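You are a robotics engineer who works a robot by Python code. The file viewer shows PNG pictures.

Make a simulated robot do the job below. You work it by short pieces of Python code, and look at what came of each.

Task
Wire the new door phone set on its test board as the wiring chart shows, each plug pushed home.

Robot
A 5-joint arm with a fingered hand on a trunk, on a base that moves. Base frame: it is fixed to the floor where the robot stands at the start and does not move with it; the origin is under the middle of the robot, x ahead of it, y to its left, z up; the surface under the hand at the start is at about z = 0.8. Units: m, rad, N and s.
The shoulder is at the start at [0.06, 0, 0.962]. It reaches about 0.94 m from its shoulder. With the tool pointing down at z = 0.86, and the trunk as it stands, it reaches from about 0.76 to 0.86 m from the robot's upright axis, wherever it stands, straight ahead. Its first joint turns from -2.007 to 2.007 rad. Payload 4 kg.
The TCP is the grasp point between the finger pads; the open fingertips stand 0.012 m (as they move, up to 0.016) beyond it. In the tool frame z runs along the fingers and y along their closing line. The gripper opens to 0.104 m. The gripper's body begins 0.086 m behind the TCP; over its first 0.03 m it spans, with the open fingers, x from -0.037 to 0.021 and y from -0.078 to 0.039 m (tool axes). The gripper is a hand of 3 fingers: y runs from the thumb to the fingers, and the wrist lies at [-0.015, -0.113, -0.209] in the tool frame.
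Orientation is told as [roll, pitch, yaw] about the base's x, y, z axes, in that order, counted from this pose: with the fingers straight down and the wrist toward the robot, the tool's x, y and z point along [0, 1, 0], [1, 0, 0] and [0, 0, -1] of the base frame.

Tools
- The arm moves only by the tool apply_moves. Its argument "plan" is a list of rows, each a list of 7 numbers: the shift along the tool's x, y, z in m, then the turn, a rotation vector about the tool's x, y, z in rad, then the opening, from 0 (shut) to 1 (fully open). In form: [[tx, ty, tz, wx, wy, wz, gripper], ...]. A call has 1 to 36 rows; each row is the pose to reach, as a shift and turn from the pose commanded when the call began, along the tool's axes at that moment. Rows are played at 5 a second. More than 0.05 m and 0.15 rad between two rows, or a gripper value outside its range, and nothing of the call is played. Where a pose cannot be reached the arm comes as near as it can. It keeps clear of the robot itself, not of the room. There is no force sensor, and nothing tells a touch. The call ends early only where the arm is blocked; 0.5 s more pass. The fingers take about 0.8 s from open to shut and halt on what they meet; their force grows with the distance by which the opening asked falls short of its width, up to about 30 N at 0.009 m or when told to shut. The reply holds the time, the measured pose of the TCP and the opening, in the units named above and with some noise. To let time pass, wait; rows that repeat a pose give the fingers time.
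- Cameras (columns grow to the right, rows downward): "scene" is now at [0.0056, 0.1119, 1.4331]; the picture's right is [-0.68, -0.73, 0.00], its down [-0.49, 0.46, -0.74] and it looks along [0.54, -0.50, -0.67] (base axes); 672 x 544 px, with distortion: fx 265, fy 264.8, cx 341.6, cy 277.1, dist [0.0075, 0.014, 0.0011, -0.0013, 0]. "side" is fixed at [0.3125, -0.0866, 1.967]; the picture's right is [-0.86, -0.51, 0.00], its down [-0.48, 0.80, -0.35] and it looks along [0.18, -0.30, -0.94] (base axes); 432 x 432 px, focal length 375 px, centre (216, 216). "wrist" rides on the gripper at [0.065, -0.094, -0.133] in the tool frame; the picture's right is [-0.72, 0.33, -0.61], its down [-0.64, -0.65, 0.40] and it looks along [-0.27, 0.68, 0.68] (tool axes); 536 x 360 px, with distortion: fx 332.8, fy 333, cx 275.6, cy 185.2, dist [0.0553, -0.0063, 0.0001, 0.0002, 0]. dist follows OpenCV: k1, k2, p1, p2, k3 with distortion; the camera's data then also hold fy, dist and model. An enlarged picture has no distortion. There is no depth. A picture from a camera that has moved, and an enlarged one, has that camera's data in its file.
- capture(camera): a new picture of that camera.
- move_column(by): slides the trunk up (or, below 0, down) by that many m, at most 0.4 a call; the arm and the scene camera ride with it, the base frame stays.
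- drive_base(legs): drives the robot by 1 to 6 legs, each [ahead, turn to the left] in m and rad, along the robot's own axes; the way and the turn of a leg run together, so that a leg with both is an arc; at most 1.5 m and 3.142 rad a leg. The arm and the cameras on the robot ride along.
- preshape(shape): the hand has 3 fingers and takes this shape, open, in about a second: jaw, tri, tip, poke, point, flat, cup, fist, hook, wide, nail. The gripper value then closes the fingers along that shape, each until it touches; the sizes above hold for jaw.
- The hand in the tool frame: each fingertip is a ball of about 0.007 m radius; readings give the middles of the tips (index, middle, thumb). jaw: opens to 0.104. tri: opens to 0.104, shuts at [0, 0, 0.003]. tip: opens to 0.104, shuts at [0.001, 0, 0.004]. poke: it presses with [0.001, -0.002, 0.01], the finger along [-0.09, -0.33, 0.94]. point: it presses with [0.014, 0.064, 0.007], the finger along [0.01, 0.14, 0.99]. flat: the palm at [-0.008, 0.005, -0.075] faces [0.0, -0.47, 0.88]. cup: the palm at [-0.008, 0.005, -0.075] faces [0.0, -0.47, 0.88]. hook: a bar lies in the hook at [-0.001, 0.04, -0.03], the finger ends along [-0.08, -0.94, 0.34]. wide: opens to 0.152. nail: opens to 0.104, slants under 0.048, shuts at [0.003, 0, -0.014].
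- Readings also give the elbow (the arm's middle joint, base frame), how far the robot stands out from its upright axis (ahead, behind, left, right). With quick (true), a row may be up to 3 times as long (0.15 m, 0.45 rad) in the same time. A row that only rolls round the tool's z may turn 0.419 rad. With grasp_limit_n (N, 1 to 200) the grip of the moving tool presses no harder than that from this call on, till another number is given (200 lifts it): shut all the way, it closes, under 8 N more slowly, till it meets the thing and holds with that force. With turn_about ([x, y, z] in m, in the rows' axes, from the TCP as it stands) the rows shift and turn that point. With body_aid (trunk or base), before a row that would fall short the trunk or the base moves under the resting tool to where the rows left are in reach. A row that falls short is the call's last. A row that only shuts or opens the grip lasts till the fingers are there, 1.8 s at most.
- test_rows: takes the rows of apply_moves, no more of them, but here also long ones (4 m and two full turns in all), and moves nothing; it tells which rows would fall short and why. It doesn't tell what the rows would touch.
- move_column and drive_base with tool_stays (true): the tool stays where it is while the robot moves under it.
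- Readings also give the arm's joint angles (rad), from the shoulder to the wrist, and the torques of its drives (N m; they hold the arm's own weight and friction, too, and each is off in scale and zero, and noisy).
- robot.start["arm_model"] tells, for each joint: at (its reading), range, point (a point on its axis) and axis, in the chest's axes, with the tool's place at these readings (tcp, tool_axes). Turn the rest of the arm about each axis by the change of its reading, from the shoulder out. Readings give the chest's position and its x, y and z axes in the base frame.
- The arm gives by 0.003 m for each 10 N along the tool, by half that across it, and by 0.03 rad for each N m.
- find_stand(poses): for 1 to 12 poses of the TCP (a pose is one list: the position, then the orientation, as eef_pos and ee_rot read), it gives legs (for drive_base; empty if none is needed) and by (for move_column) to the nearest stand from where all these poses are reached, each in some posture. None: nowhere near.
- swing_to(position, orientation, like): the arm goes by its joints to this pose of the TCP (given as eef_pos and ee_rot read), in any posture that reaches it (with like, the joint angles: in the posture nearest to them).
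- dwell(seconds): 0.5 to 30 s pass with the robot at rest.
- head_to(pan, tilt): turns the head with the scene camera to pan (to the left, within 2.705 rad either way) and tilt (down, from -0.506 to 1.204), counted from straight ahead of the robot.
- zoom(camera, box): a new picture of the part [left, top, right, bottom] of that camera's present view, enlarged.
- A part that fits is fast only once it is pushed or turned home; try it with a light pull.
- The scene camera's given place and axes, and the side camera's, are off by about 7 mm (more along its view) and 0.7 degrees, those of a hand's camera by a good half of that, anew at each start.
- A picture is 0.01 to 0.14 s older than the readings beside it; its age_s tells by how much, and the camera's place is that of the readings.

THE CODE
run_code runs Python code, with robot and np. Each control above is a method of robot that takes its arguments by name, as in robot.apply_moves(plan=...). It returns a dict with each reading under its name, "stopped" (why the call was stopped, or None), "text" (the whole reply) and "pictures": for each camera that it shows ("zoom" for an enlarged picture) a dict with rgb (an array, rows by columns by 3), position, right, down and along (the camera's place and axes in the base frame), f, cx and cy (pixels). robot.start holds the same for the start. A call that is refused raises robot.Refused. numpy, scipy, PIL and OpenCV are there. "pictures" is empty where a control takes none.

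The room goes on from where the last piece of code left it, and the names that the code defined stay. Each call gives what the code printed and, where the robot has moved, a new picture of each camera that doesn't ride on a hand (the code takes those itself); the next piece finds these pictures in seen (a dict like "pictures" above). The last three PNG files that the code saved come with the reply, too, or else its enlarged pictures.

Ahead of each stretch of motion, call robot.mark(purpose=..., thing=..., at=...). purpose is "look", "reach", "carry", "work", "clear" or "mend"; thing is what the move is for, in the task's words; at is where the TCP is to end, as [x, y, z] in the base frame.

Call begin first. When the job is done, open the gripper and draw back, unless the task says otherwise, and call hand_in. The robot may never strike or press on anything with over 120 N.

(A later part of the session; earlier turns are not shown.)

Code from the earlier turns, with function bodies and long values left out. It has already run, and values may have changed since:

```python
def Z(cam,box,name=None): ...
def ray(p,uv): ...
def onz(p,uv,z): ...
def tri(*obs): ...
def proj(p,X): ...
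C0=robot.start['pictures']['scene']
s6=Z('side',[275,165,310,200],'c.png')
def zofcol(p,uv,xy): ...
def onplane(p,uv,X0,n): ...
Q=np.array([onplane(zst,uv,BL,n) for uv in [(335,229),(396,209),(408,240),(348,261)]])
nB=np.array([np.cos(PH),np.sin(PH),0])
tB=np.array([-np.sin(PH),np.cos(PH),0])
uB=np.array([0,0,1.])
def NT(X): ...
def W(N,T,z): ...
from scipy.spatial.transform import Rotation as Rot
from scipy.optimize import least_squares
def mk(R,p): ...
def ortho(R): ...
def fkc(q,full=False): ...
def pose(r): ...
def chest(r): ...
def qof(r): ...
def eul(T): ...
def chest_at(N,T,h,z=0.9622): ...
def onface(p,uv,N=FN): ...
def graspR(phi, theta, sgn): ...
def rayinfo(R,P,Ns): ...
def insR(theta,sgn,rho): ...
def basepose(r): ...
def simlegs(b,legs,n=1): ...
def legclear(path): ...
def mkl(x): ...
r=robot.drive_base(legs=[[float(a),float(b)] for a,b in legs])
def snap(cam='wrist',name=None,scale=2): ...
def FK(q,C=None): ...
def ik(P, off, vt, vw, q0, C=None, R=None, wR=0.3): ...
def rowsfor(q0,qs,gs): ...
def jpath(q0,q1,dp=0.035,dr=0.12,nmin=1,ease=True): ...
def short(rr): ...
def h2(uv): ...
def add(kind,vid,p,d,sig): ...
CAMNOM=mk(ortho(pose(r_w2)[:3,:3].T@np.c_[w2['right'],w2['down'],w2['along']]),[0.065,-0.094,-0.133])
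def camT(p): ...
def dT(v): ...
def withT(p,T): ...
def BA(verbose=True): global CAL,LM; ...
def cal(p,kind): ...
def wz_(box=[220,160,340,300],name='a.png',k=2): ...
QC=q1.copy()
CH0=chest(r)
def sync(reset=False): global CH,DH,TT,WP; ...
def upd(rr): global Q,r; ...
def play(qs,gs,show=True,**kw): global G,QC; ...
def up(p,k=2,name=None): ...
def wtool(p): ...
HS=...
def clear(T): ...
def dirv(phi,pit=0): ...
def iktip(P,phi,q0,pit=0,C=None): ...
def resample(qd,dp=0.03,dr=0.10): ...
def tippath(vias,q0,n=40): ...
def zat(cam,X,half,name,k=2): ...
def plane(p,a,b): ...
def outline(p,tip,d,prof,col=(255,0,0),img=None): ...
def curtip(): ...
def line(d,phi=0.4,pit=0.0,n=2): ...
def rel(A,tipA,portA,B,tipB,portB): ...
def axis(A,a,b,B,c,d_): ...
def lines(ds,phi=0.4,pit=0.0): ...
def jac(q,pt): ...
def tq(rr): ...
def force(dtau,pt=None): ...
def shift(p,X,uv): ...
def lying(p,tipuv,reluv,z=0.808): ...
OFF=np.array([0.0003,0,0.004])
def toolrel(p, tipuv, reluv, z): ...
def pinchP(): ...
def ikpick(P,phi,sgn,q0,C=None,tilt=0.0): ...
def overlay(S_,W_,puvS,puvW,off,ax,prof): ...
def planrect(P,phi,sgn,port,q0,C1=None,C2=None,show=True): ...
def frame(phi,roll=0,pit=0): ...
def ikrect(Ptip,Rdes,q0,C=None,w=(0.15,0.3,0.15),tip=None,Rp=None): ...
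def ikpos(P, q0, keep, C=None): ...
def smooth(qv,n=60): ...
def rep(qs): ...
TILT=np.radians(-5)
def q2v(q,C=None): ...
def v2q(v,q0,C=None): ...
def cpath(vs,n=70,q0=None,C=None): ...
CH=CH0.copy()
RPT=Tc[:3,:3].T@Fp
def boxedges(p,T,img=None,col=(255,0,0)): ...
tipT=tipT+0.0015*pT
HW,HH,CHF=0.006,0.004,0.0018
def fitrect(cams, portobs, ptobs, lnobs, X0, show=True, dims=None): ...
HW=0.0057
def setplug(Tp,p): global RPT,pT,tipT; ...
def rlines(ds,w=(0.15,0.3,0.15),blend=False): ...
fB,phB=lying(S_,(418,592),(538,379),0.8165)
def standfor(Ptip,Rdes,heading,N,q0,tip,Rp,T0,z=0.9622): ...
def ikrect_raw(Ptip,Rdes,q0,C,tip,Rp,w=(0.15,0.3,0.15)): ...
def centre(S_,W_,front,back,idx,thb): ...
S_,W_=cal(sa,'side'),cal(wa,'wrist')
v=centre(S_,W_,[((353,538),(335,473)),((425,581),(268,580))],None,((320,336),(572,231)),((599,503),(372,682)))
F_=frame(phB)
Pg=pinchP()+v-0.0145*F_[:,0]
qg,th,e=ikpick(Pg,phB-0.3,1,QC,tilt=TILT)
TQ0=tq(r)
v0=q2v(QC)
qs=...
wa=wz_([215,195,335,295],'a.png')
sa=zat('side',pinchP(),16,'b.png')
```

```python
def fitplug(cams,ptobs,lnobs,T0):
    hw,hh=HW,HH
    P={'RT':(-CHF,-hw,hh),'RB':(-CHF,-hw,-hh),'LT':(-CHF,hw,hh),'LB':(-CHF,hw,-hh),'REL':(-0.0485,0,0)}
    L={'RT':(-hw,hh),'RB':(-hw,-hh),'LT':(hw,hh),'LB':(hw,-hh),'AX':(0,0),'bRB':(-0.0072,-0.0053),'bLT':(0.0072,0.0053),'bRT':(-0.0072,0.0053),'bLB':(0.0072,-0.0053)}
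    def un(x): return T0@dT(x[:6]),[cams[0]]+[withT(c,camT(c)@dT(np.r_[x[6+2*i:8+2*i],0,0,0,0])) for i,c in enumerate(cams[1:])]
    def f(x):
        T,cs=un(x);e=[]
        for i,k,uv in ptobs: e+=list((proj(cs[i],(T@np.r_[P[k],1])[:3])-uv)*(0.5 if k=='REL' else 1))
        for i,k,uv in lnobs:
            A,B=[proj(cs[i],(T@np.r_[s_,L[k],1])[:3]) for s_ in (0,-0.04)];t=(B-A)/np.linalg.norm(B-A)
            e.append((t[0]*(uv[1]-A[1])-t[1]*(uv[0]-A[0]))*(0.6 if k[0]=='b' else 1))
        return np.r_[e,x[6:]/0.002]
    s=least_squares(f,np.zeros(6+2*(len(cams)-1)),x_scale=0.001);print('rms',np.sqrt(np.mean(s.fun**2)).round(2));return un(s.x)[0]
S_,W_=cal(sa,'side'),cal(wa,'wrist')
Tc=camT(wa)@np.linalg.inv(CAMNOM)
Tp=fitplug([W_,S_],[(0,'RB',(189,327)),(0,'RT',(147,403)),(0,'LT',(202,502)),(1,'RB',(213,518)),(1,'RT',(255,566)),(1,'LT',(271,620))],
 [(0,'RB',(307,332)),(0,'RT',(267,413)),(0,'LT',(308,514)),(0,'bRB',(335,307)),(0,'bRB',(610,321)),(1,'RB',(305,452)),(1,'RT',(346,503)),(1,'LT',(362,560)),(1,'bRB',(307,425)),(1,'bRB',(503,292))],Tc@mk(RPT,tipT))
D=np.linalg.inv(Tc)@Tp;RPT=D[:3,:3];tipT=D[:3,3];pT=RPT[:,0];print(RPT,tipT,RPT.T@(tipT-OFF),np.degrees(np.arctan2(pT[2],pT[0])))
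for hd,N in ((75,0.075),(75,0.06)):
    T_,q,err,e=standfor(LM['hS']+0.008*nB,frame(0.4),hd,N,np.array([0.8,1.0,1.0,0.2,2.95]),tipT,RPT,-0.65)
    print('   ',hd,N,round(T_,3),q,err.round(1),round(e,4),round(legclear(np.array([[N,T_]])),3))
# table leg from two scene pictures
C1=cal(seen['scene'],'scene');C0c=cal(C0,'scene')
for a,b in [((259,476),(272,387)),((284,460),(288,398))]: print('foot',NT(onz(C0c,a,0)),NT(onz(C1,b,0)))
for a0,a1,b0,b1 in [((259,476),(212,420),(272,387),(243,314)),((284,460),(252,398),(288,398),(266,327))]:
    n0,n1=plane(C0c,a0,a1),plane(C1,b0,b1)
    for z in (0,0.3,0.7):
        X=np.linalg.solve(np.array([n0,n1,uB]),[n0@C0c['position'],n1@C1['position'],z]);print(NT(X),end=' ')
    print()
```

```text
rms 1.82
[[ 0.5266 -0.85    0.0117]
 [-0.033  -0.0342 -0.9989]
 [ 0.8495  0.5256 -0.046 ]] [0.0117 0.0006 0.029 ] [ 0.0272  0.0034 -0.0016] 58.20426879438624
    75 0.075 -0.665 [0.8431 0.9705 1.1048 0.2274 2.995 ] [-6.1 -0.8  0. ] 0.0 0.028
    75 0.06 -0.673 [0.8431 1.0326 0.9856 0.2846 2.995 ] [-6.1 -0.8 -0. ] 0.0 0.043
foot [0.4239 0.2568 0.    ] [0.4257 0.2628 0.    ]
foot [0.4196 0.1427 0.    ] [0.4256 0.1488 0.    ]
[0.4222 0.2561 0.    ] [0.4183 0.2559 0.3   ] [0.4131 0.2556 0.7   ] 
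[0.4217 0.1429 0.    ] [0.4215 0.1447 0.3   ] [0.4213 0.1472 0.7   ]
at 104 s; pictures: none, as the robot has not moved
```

```python
LEGS=[(0.42,0.145),(0.42,0.257),(0.42,-0.689),(0.42,-0.805)]
def legclear(path): return min(np.hypot(path[:,0]-a,path[:,1]-b).min() for a,b in LEGS)-0.29-0.015
def chestpose():
    p=NT(CH0[:3,3]);h=np.arctan2(*NT(CH0[:3,0])[1::-1]);return np.array([p[0],p[1],h])
def drive(legs,**kw):
    global CH0,CH,QC
    rr=robot.drive_base(legs=[[float(a),float(b)] for a,b in legs],**kw);upd(rr);CH0=chest(rr);CH=CH0.copy()
    print(short(rr),'base',basepose(rr)[:2],np.degrees(basepose(rr)[2]).round(1),'q-QC',(Q-QC).round(4))
    if rr['stopped']: print(rr['text'])
    print(sync(True))
b0=chestpose();print(b0)
def mkl(x): return [[x[0],x[1]],[x[0],x[2]]]
goal=np.array([0.078,-0.663,np.radians(78)])
s=least_squares(lambda x:simlegs(b0,mkl(x))[-1]-goal,[-0.1,0,0]);legs=mkl(s.x);print(legs,legclear(simlegs(b0,legs,10)))
drive(legs)
```

```text
[ 0.1462 -0.4579  1.2993]
[[np.float64(-0.10818722376385678), np.float64(-0.12975268923176667)], [np.float64(-0.10818722376385678), np.float64(0.19184388097173352)]] 0.03033973668168445
t 105.8 stopped None NT [ 0.4193 -0.1348  0.8869] w 0.0103 tips [[0.0014, 0.0117, 0.0033], [-0.0092, -0.0025, -0.0593], [0.0003, -0.0114, 0.0034]] q [ 0.459  0.377  2.302 -0.705  1.653] tq [ -0.35 -11.12  -3.51  -0.93  -0.34] chest z 0.9627 base [ 0.0761 -0.6621] 77.9 q-QC [ 0.0031 -0.0013  0.0007 -0.0017 -0.0102]
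([[0.0, 0.0004, -0.0002], [-0.0003, -0.0015, -0.0009]], array([-0.0058, -0.0059,  0.0014]))
at 106 s; pictures: scene, side
```

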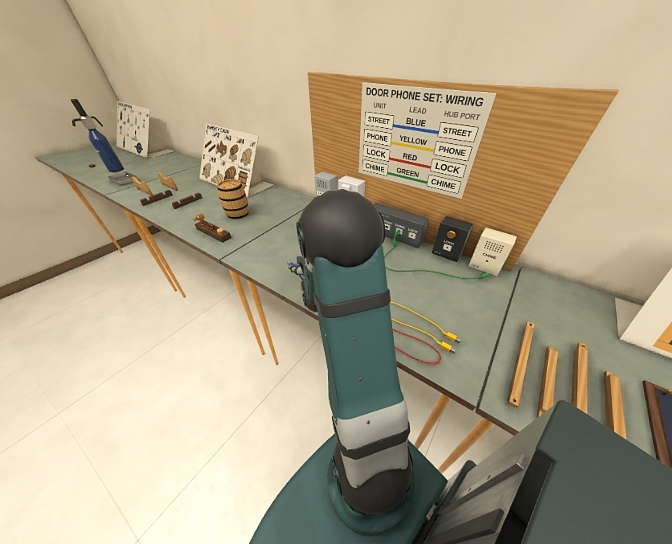

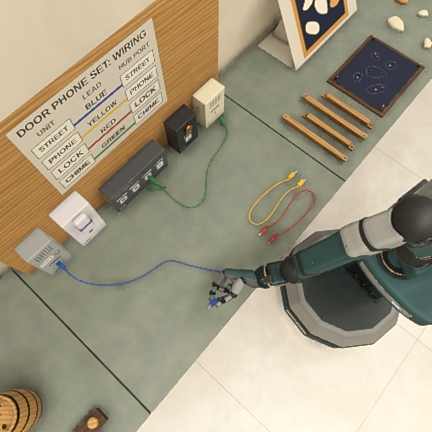

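```python
qi,err,e2=ikrect(LM['hS']-0.015*nB-0.001*uB,frame(0.4),np.array([0.85,0.95,1.1,0.2,2.95]),w=(0.2,0.3,0.15));vi=q2v(qi);v0=q2v(QC);print(qi,err,clear(FK(qi)))
vs=[0.6*v0+0.4*vi+np.r_[-0.03*tB+0.025*uB,0,0.15],vi+np.r_[-0.05*nB+0.03*uB,0,-0.05],vi]
qs=resample(cpath(vs),0.032,0.115);rep(qs)
play(qs,0.0)
print(sync(True),force(tq(r)*0))
we=wz_([150,170,320,300])
se=zat('side',LM['hS']-0.025*nB,16,'b.png')
sf=zat('side',LM['hS']-0.06*nB-0.03*tB,40,'c.png')
```

```text
[0.882  0.9055 1.2402 0.1469 2.995 ] [-5.8 -1.3  0.6] (np.float64(0.0131), 5, np.float64(0.0333), 1)
17 rows; min table 0.0131 min board 0.0333
[[0.429, -0.14, 0.889], [0.477, -0.167, 0.894], [0.55, -0.199, 0.898], [0.637, -0.225, 0.897], [0.73, -0.241, 0.888], [0.8, -0.244, 0.863], [0.813, -0.244, 0.853]]
t 110.3 stopped None NT [ 0.8131 -0.2432  0.8584] w 0.011 tips [[0.0011, 0.0118, 0.0046], [-0.0092, -0.0025, -0.0593], [0.0019, -0.0107, 0.0032]] q [0.883 0.897 1.246 0.141 2.988] tq [ -0.35 -19.03  -6.62  -0.71  -0.3 ] chest z 0.9627 
 q err [ 0.001  -0.0085  0.0058 -0.0059 -0.007 ]
([[0.0012, 0.0023, 0.0044], [-0.0001, -0.0, 0.0044]], array([-0.001 , -0.0101,  0.0027])) [-0. -0. -0.]
at 110 s; pictures: scene, side, a.png, b.png, c.png
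```

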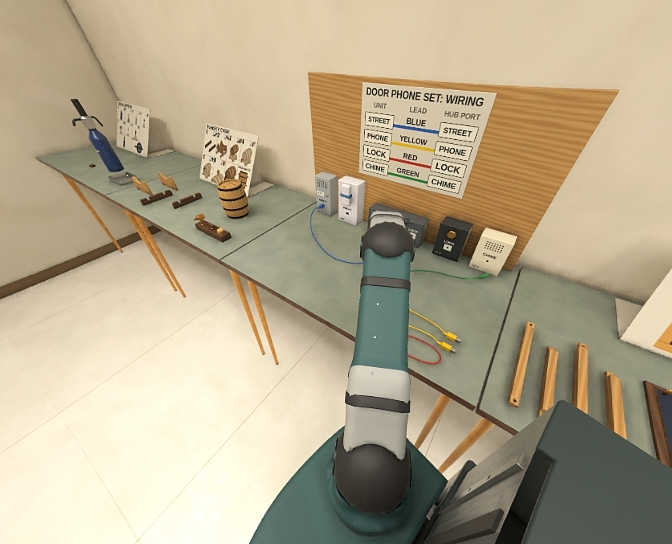

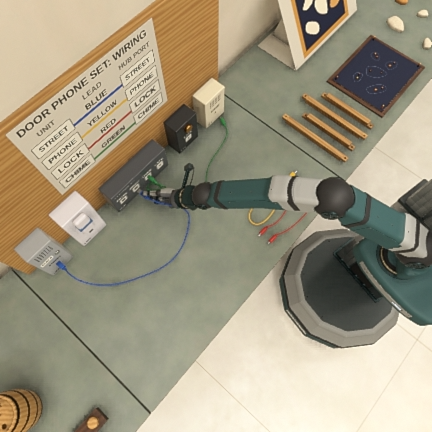

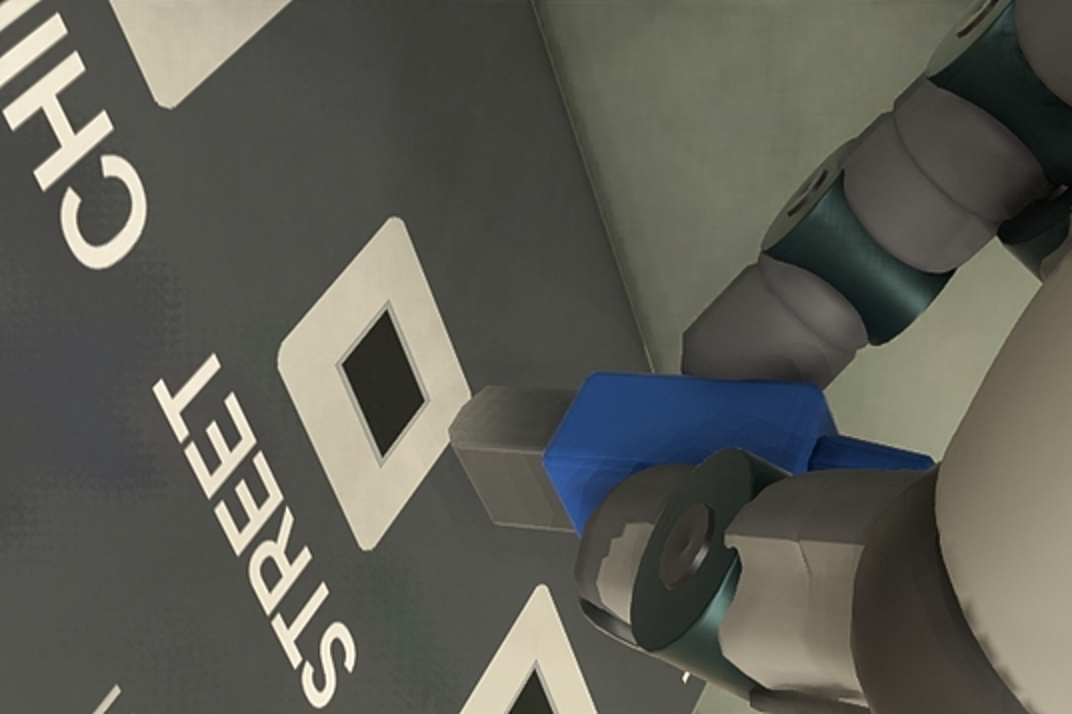

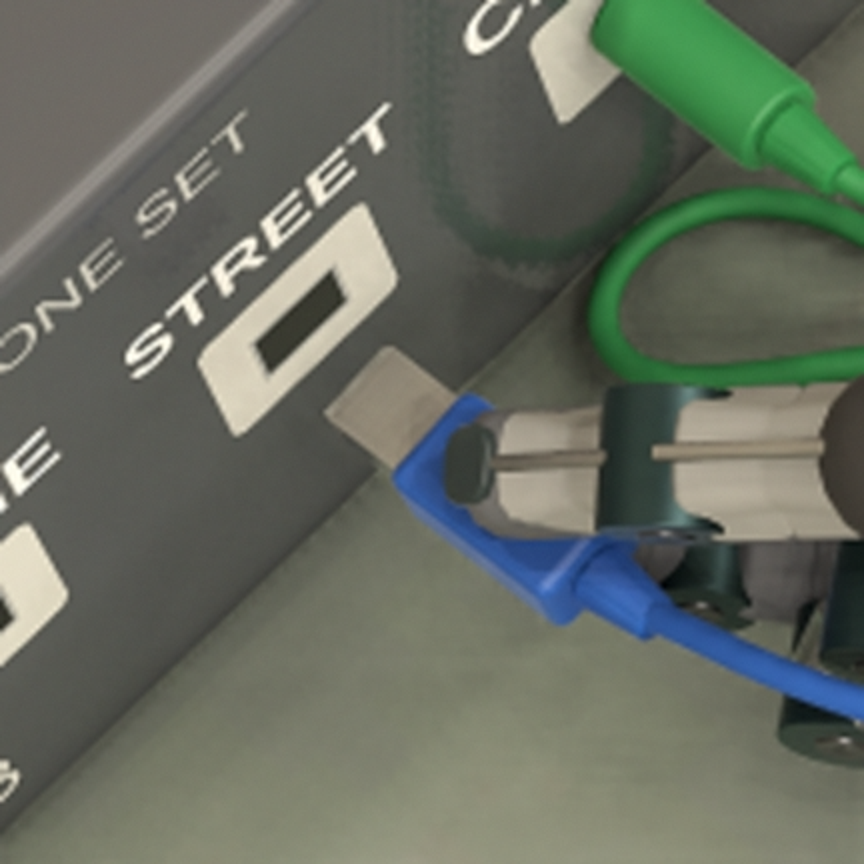

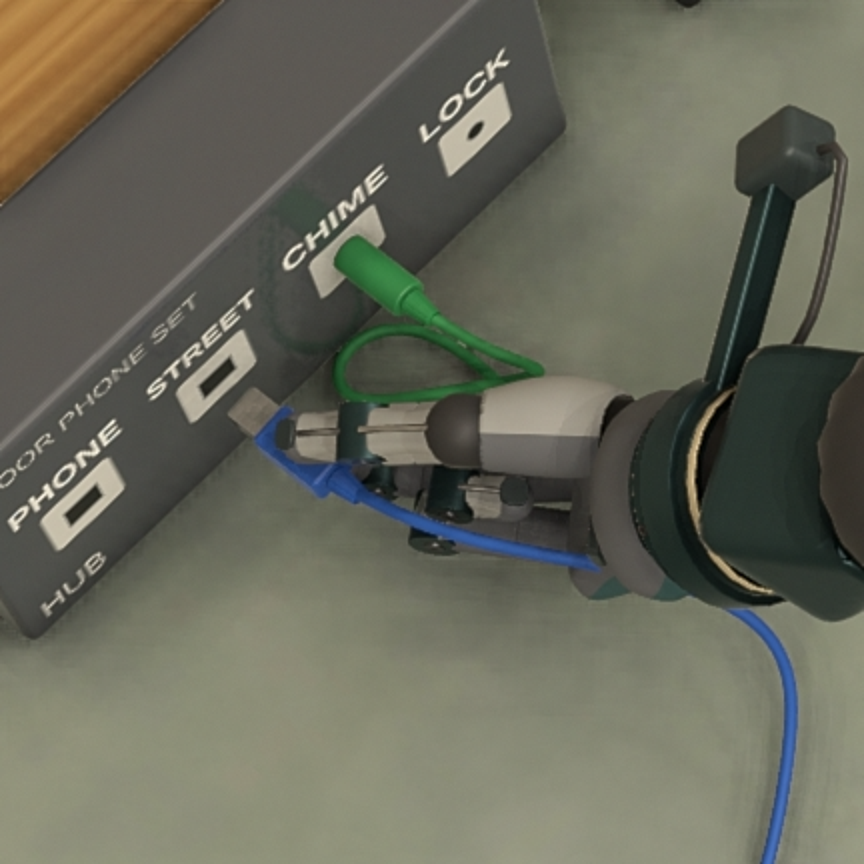

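```python
S_,W_=cal(se,'side'),cal(we,'wrist')
d,Tp=fitrect([W_,S_],[[(342,364),(386,308),(426,399),(381,457)],[(332,268),(346,299),(269,375),(255,343)]],
 [(0,'RB',(485,387)),(0,'RT',(455,445)),(0,'LT',(494,525)),(1,'RT',(391,347)),(1,'LT',(327,413)),(1,'REL',(657,616))],
 [(0,'RB',(575,392)),(0,'RT',(545,455)),(0,'LT',(575,532)),(1,'RT',(457,395)),(1,'LT',(393,468)),(0,'bRB',(600,374)),(0,'bRB',(810,384))],LM['hS'])
```

```text
port [ 0.8585 -0.2384  0.8512] size [12.9993  9.1266] metal [11.3737  7.8769] rms 1.32
port-tip mm [14.29 -2.59 -6.51] roll,pitch(down+),yaw [-4.6  0.8  2.2]
at 110 s; pictures: a.png, b.png
```

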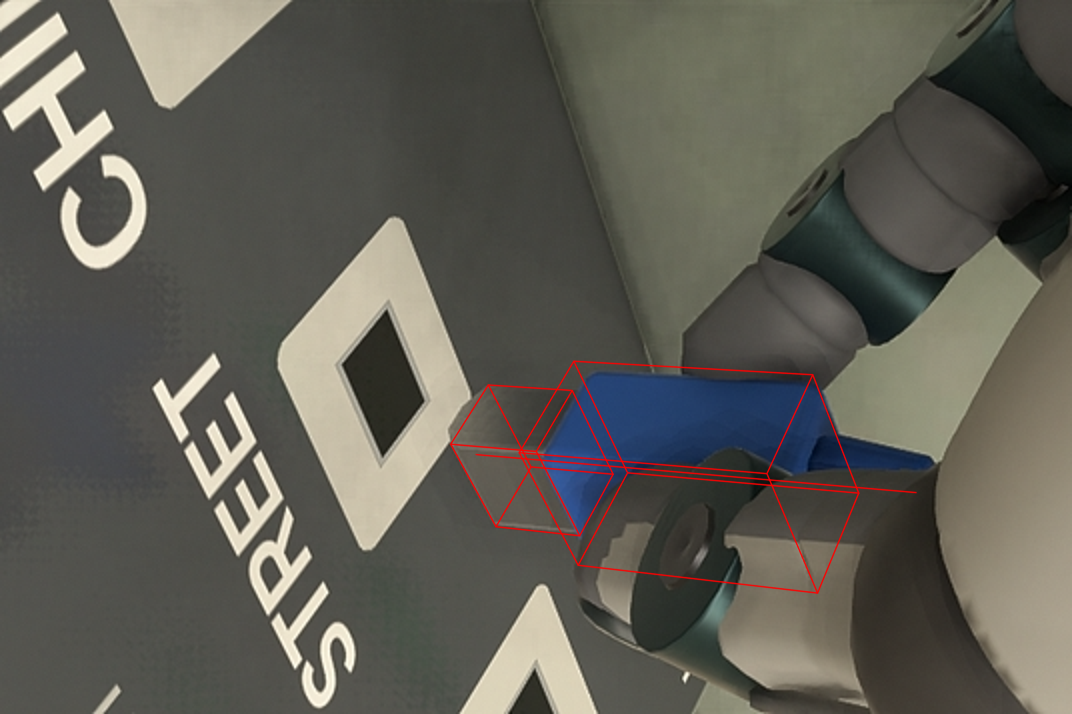

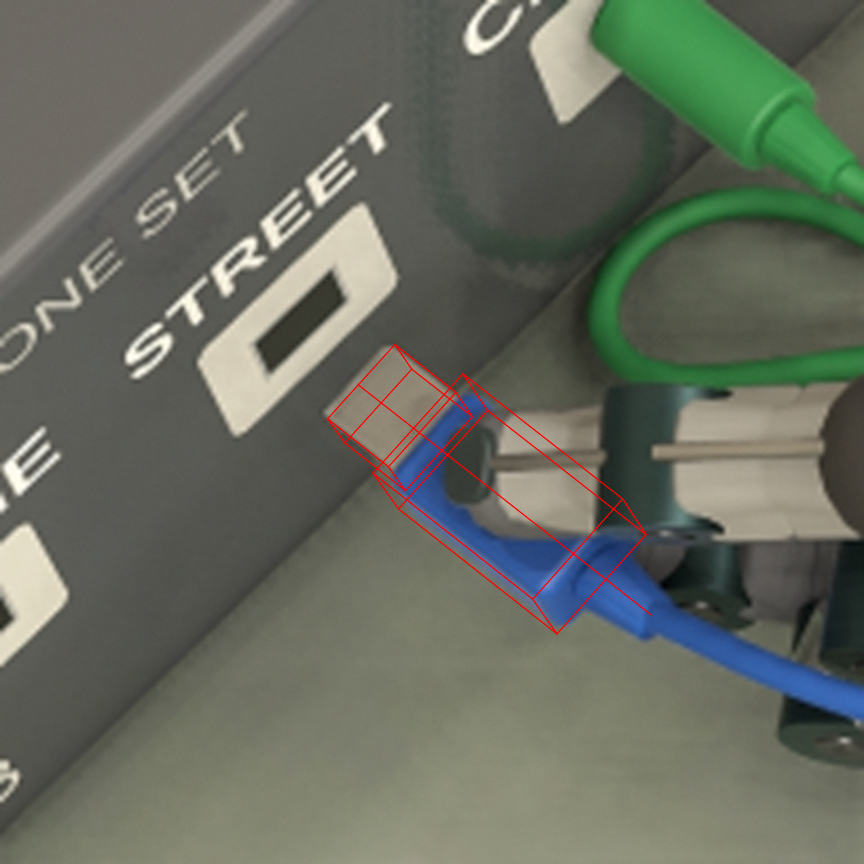

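```python
setplug(Tp,we)
robot.mark(purpose='work',thing='blue plug into hub STREET port',at=list(LM['hS']-0.018*nB))
play(rlines([(0.003,-0.0015,-0.0035),(0.008,-0.0026,-0.006),(0.0122,-0.0026,-0.006)],w=(0.17,0.3,0.15),blend=True),0.0)
print(sync());TQ0=tq(r)
we=wz_([185,205,295,295])
se=zat('side',LM['hS']-0.015*nB,12,'b.png')
```

```text
end [0.8913 0.9449 1.2037 0.116  2.995 ] [-3.9 -0.6  1.7] (np.float64(0.009), 5, np.float64(0.021), 1)
t 111.4 stopped None NT [ 0.825  -0.2447  0.8484] w 0.0115 tips [[0.0011, 0.0118, 0.0046], [-0.0092, -0.0025, -0.0593], [0.0002, -0.0117, 0.0023]] q [0.892 0.937 1.206 0.119 2.99 ] tq [ -0.48 -20.19  -6.21  -0.88  -0.35] chest z 0.9627 
 q err [ 0.0007 -0.0079  0.0023  0.003  -0.005 ]
([[0.0018, 0.0019, 0.0045], [-0.0002, 0.0007, 0.0012]], array([-0.0004, -0.0031,  0.0027]))
at 111 s; pictures: scene, side, a.png, b.png
```

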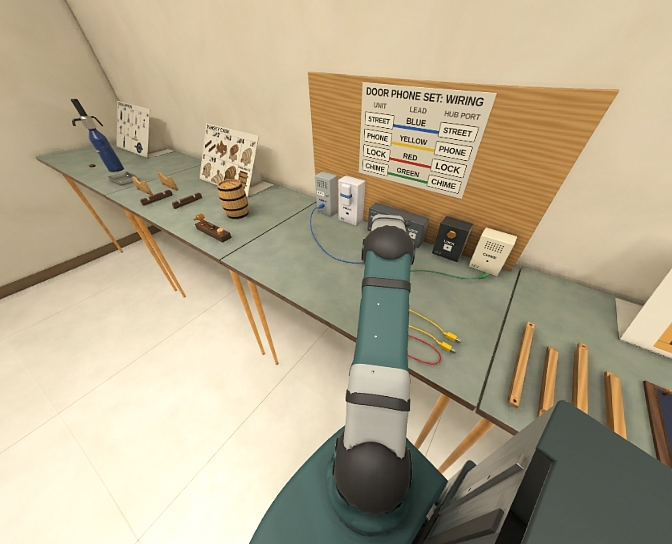

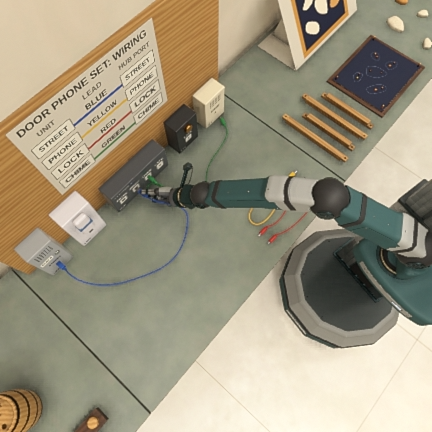

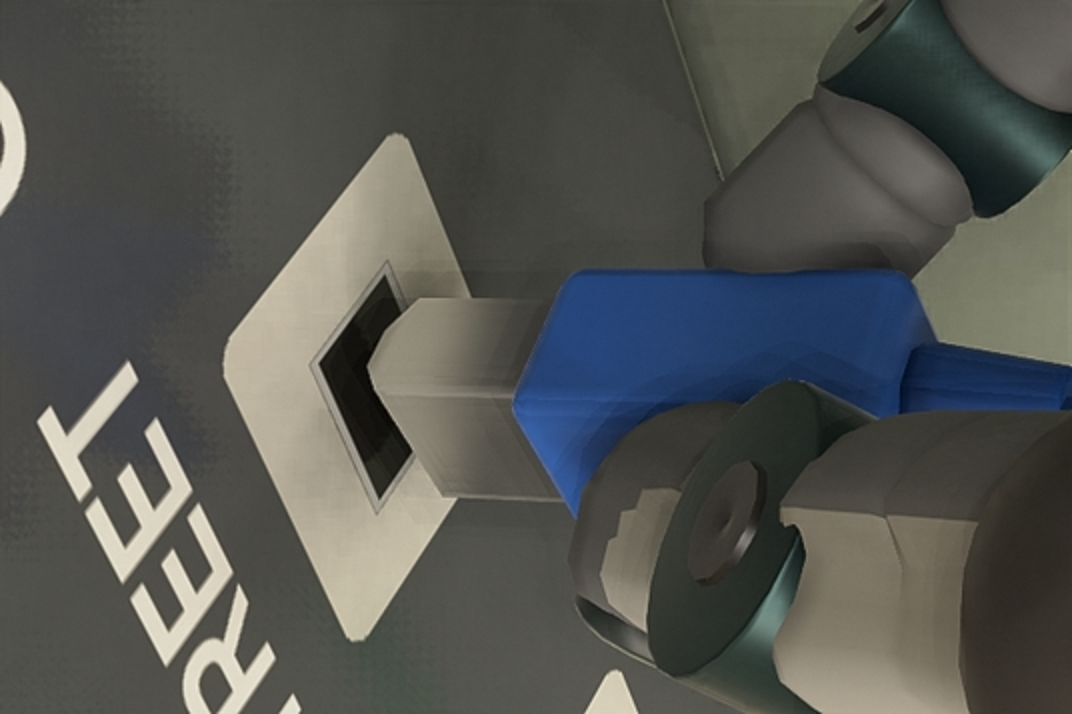

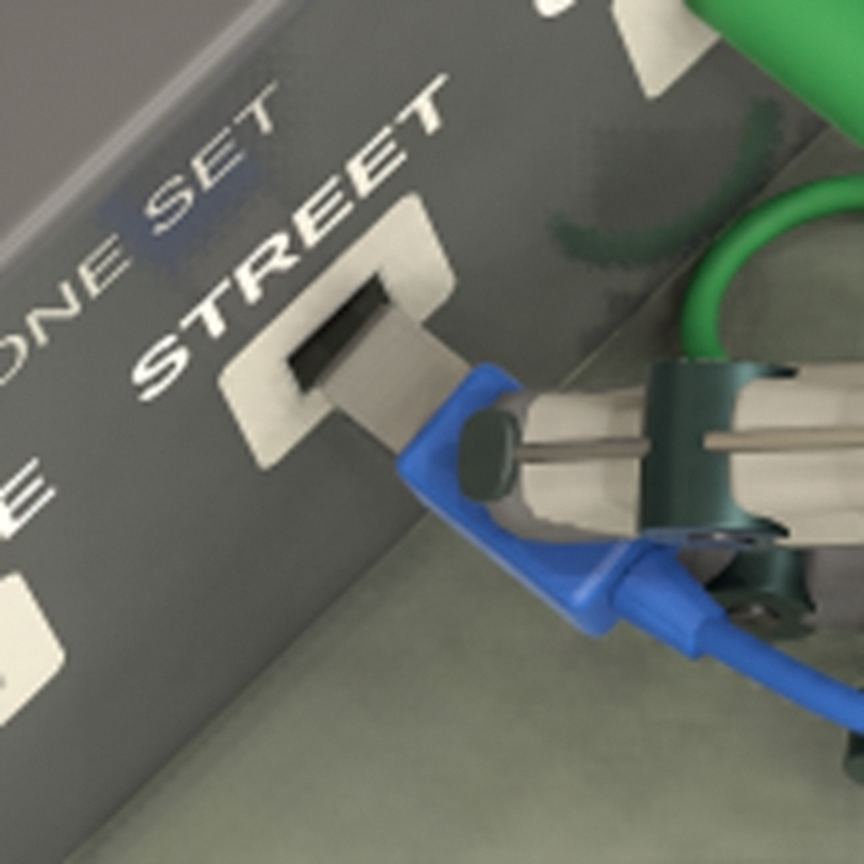

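```python
S_,W_=cal(se,'side'),cal(we,'wrist')
d,Tp=fitrect([W_,S_],[[(318,366),(384,273),None,(379,501)],[(378,271),None,(303,395),(287,360)]],
 [(0,'RB',(419,298)),(0,'RT',(379,393)),(0,'LT',(442,495)),(1,'RT',(400,308)),(1,'LT',(322,390)),(1,'REL',(709,636))],
 [(0,'RB',(553,300)),(0,'RT',(512,398)),(0,'LT',(560,501)),(1,'RT',(473,365)),(1,'LT',(398,454)),(0,'bRB',(590,269)),(0,'bRB',(890,270))],LM['hS'],show=False)
```

```text
port [ 0.8599 -0.2376  0.8518] size [13.0134  9.1963] metal [11.5162  8.0821] rms 1.1
port-tip mm [ 2.68 -0.04 -0.47] roll,pitch(down+),yaw [-8.7 -4.   1.3]
at 111 s; pictures: none, as the robot has not moved
```

```python
WR=(0.17,0.3,0.15)
play(rlines([(0.0015,0,-0.0004),(0.0035,0,-0.0004),(0.0055,0.0001,0),(0.0075,0.0003,0.0005),(0.0095,0.0004,0.0009)],w=WR),0.0,grasp_limit_n=12)
print(sync(),force(tq(r)-TQ0))
we=wz_([185,205,295,295])
se=zat('side',LM['hS']-0.015*nB,12,'b.png')
```

```text
end [0.8958 0.9716 1.1492 0.1437 2.995 ] [-3.9 -0.6  1.4] (np.float64(0.0091), 5, np.float64(0.0114), 1)
t 113.0 stopped None NT [ 0.831  -0.245   0.8509] w 0.0112 tips [[0.0007, 0.0127, 0.0031], [-0.0092, -0.0025, -0.0593], [0.0003, -0.0101, 0.0032]] q [0.895 0.958 1.169 0.133 2.99 ] tq [  0.93 -22.26  -9.63  -2.04  -0.27] chest z 0.9627 
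 q err [-0.0008 -0.0136  0.0198 -0.0107 -0.005 ]
([[-0.0027, 0.002, 0.0027], [-0.0037, 0.0005, 0.0028]], array([-0.0015, -0.0053,  0.003 ])) [-8.4092 -2.1721 -1.4195]
at 113 s; pictures: scene, side, a.png, b.png
```

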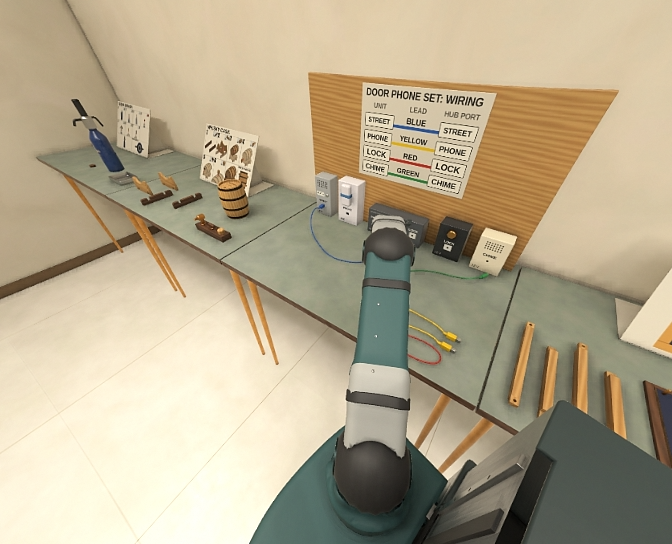

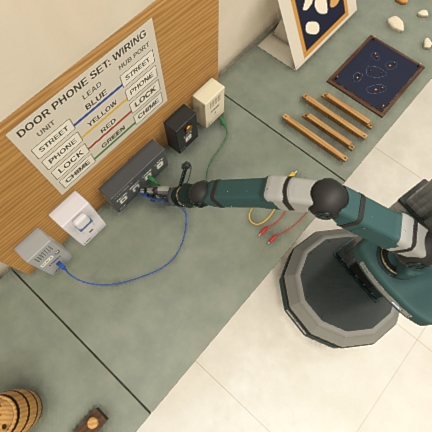

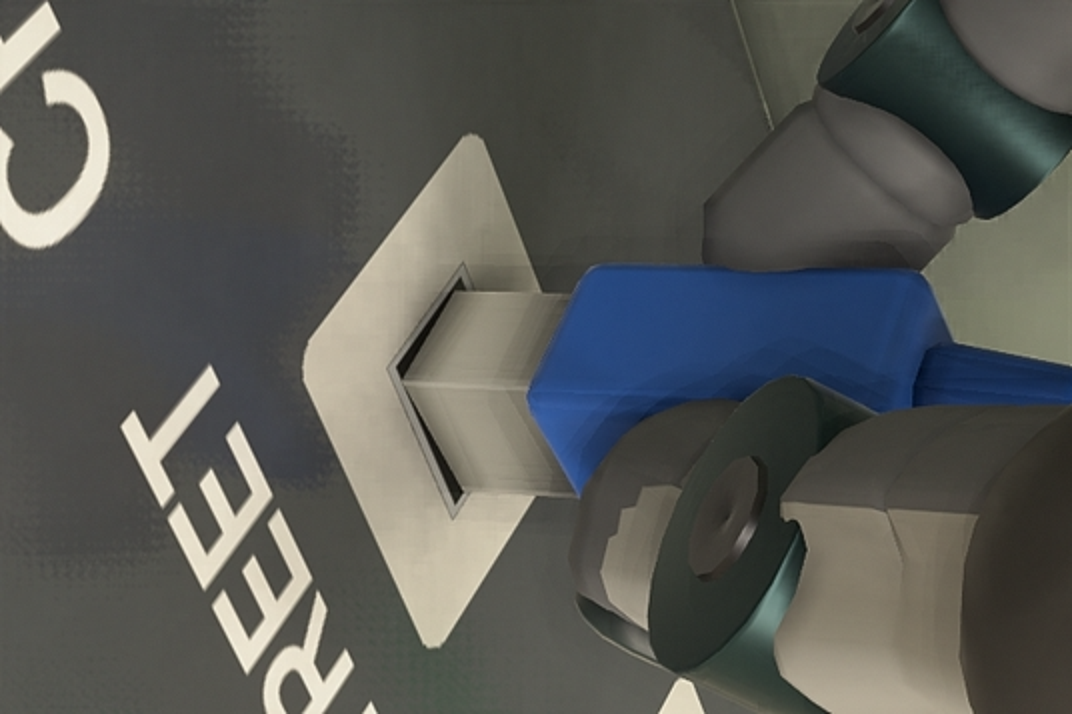

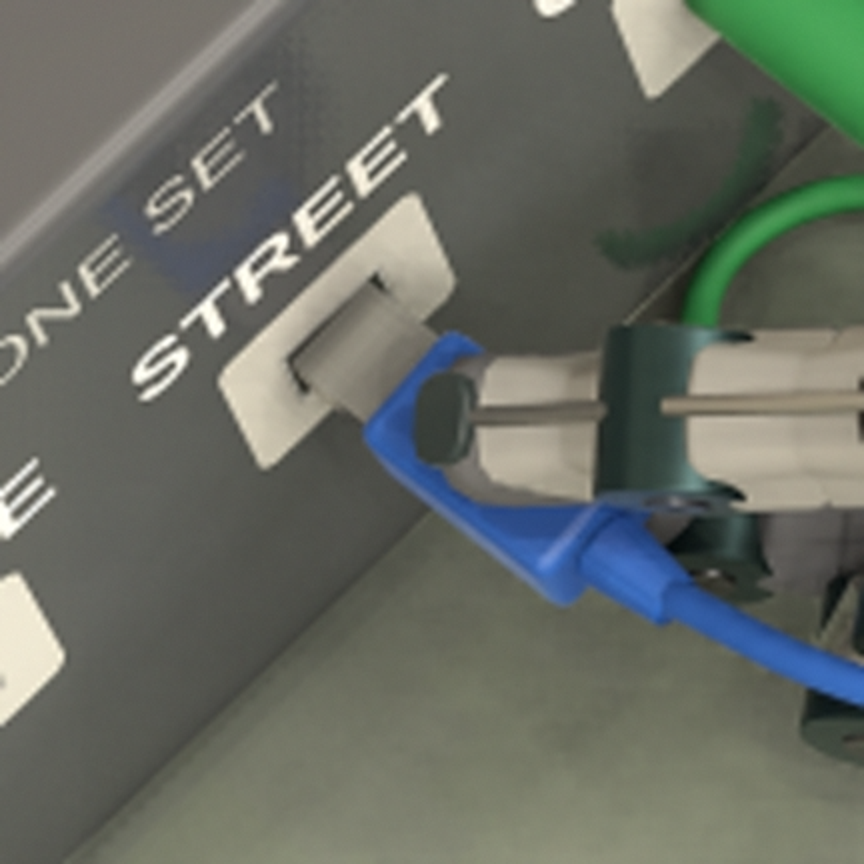

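```python
play(rlines([(0.0015,0,0),(0.003,0,0),(0.005,0,0)],w=WR),0.0,grasp_limit_n=19)
print(sync(),force(tq(r)-TQ0))
we=wz_([185,205,295,295])
se=zat('side',LM['hS']-0.015*nB,12,'b.png')
```

```text
end [0.8983 0.9868 1.1199 0.1578 2.995 ] [-3.9 -0.6  1.3] (np.float64(0.0088), 5, np.float64(0.0077), 1)
t 114.1 stopped None NT [ 0.8381 -0.2436  0.8494] w 0.0068 tips [[0.0018, 0.0107, 0.0038], [-0.0092, -0.0025, -0.0593], [-0.0045, -0.0012, -0.0013]] q [0.899 0.977 1.129 0.152 2.988] tq [  0.78 -21.7   -7.57  -1.43  -0.28] chest z 0.9627 
 q err [ 0.0007 -0.0098  0.0091 -0.0058 -0.007 ]
([[0.0004, 0.0013, 0.0022], [-0.0014, 0.0013, 0.0013]], array([-0.0028, -0.0072,  0.0035])) [-2.395   0.5275 -1.5497]
at 115 s; pictures: scene, side, a.png, b.png
```

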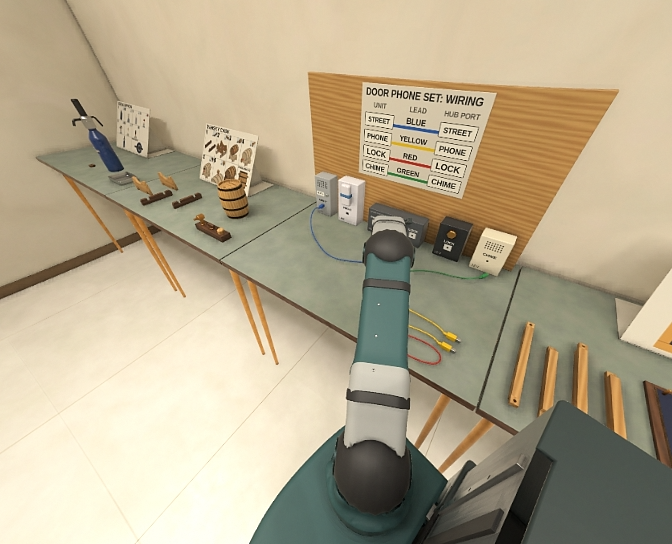

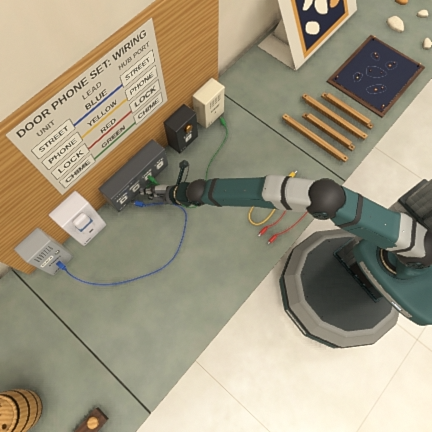

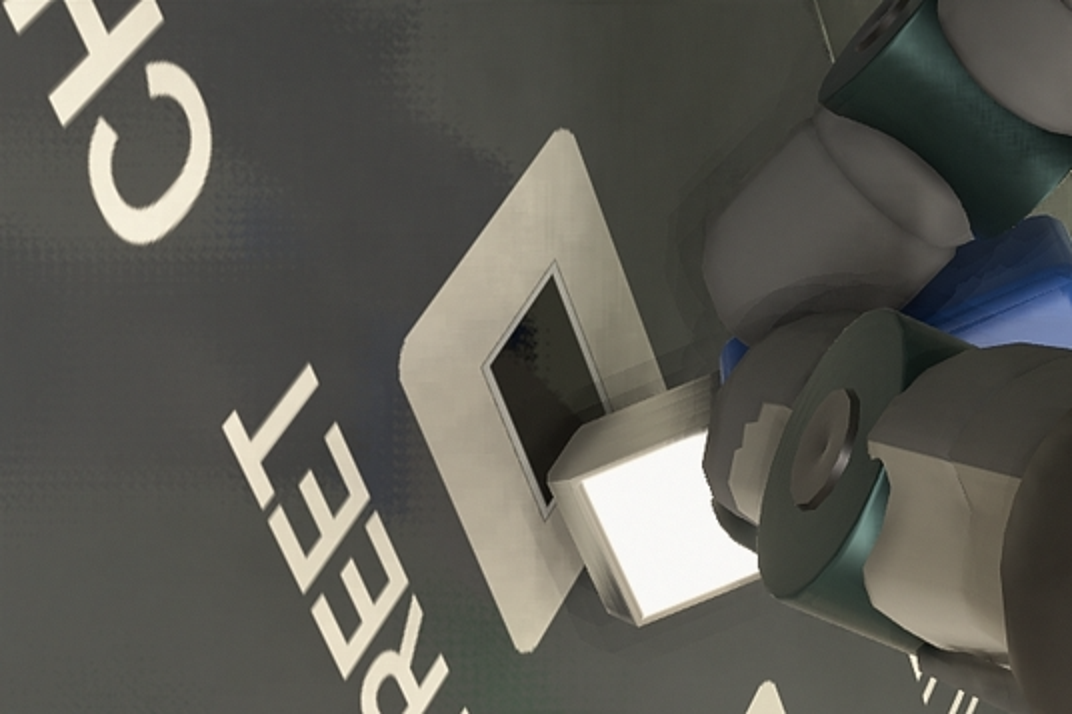

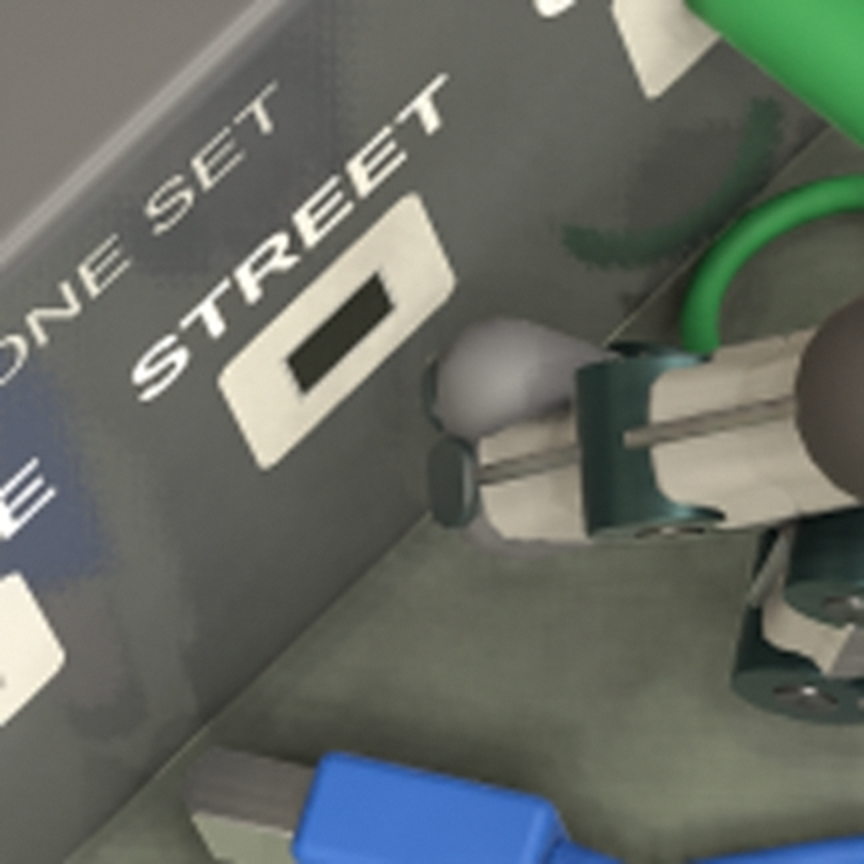

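```python
sb=zat('side',W(0.82,-0.215,0.81),18,'a.png')
sf=zat('side',W(0.76,-0.24,0.81),50,'b.png')
cb=zat('scene',W(0.82,-0.215,0.81),18,'c.png',1)
```

```text
at 115 s; pictures: a.png, b.png, c.png
```

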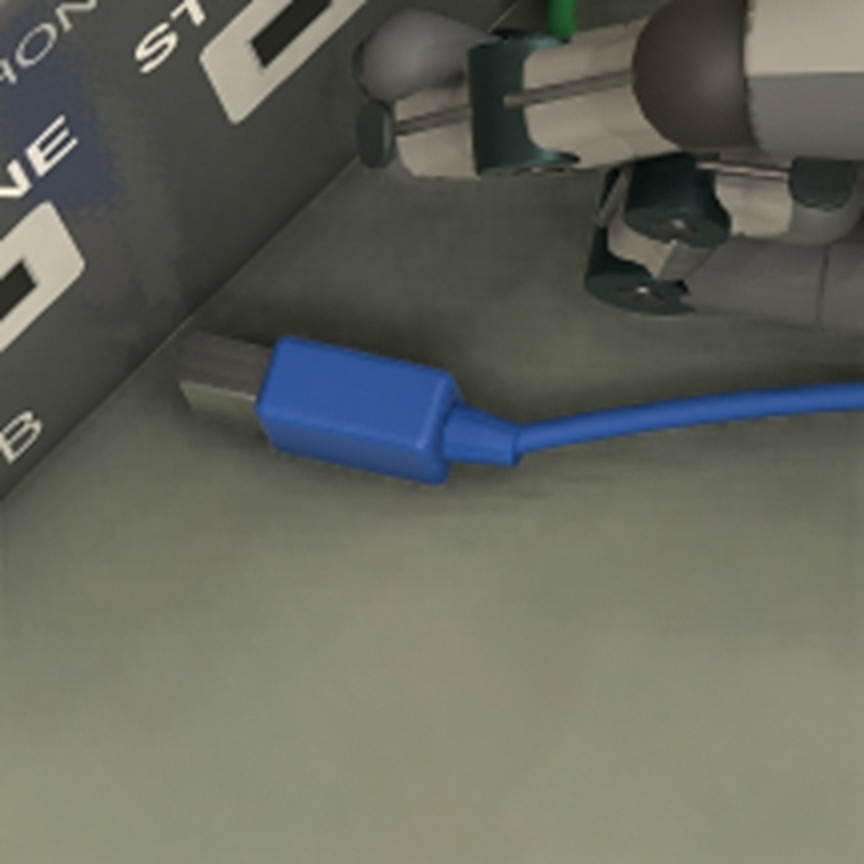

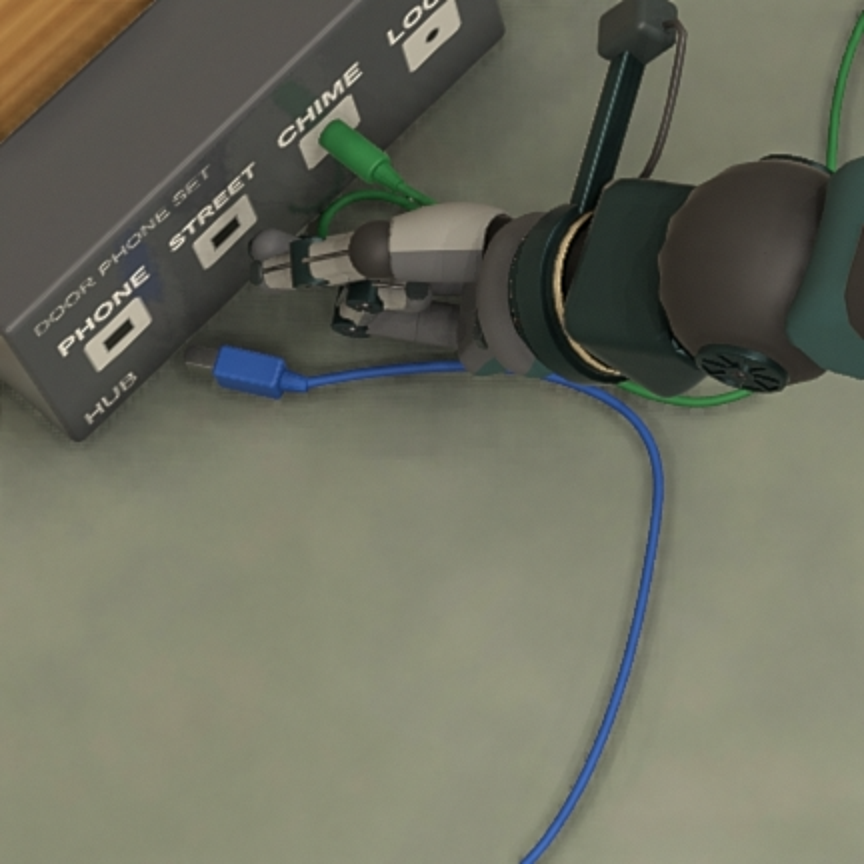

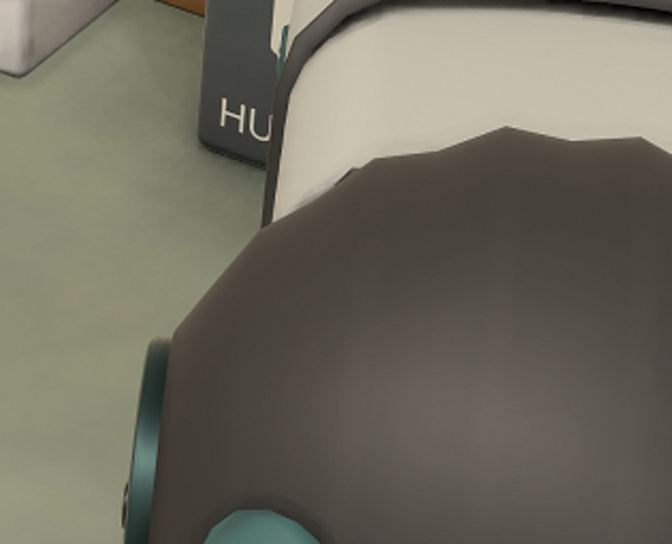

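```python
bT,bph=lying(cal(sb,'side'),(272,372),(437,410),0.8165)
S6=cal(s6,'side')
f1,ph1=lying(S6,(235,95),(171,156),0.8165);f2,ph2=lying(S6,(348,185),(285,245),0.8165)
PY=W(*f2)-0.016*dirv(ph2);PY[2]=0.8092
def pickstand(P,phi,sgn,theta,N,hd,tilt,q0,T0):
    def f(x): return [ikpick(P,phi,sgn,q0,chest_at(N,x[0],hd),tilt)[1]-theta]
    s=least_squares(f,[T0],diff_step=1e-3);C=chest_at(N,s.x[0],hd);q,th,e=ikpick(P,phi,sgn,q0,C,tilt);return s.x[0],q,th,e,C
for theta in (50,53,56):
    T_,q,th,e,C=pickstand(PY,ph2,-1,theta,0.075,55,np.radians(-3),np.array([1.75,0.5,2.1,-0.6,-1.05]),-0.25);Tg=FK(q,C)
    print(theta,round(T_,3),q,round(th,1),round(e,5),clear(Tg), 'cam h',round((Tg@np.r_[HS[-1,:3],1])[2],3))
    Rp=Tg[:3,:3].T@frame(ph2-2.5,-90);tp=OFF+0.029*Rp[:,0]
    for nm in ('hP','uP'):
      for hd,N in ((55,0.09),):
        T2,q2,err,e=standfor(LM[nm]+0.016*nB,frame(0.4,0)@Rot.from_rotvec([0,0,0]).as_matrix(),hd,N,np.array([1.6,1.0,1.0,0.2,-2.95]),tp,Rp@Rot.from_rotvec([np.pi,0,0]).as_matrix(),0.3)
        print('   ',nm,hd,N,round(T2,3),q2,err.round(1),round(e,4),round(legclear(np.array([[N,T2]])),3),clear(FK(q2,chest_at(N,T2,hd))))
```

```text
tip [ 0.839  -0.2063  0.8165] rel [ 0.818  -0.2175  0.8165] phi 28.1 len 0.0238
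tip [ 0.5145 -0.6451  0.8165] rel [ 0.5162 -0.6184  0.8165] phi -93.6 len 0.0267
tip [ 0.4744 -0.6439  0.8165] rel [ 0.4763 -0.6178  0.8165] phi -94.0 len 0.0261
50 -0.228 [ 1.8024  0.468   2.1885 -0.5833 -1.06  ] 50.0 0.0 (np.float64(-0.0021), 1, np.float64(0.3317), 4) cam h 0.845
    hP 55 0.09 0.282 [ 1.555   1.2518  0.5409  0.5403 -2.995 ] [ 6.1 -1.  -0. ] 0.0 0.026 (np.float64(0.0139), 3, np.float64(0.005), 1)
    uP 55 0.09 0.42 [ 1.555   1.2246  0.5923  0.5161 -2.995 ] [ 6.1 -1.  -0. ] 0.0 0.063 (np.float64(0.0144), 3, np.float64(0.0014), 1)
53 -0.207 [ 1.8246  0.5096  2.148  -0.6213 -1.1019] 53.0 0.0 (np.float64(-0.0022), 1, np.float64(0.3313), 4) cam h 0.837
    hP 55 0.09 0.228 [ 1.5032  1.0699  0.8961  0.3604 -2.995 ] [ 5.9 -0.9  0. ] 0.0 0.026 (np.float64(0.0137), 3, np.float64(0.0049), 1)
    uP 55 0.09 0.367 [ 1.5032  1.0558  0.9217  0.349  -2.995 ] [ 5.9 -0.9 -0. ] 0.0 0.043 (np.float64(0.0142), 3, np.float64(0.0014), 1)
56 -0.186 [ 1.8447  0.5511  2.1072 -0.6597 -1.1421] 56.0 0.0 (np.float64(-0.0022), 1, np.float64(0.331), 4) cam h 0.829
    hP 55 0.09 0.178 [ 1.4514  0.9665  1.0979  0.2557 -2.995 ] [ 5.6 -0.7  0. ] 0.0 0.027 (np.float64(0.0134), 3, np.float64(0.0049), 1)
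    uP 55 0.09 0.317 [ 1.4514  0.9554  1.1174  0.2472 -2.995 ] [ 5.6 -0.7 -0. ] 0.0 0.03 (np.float64(0.014), 3, np.float64(0.0013), 1)
at 115 s; pictures: none, as the robot has not moved
```

```python
import inspect
snap('side','side.png',2); snap('scene','scene.png',2)
```

```text
at 115 s; pictures: side.png, scene.png
```

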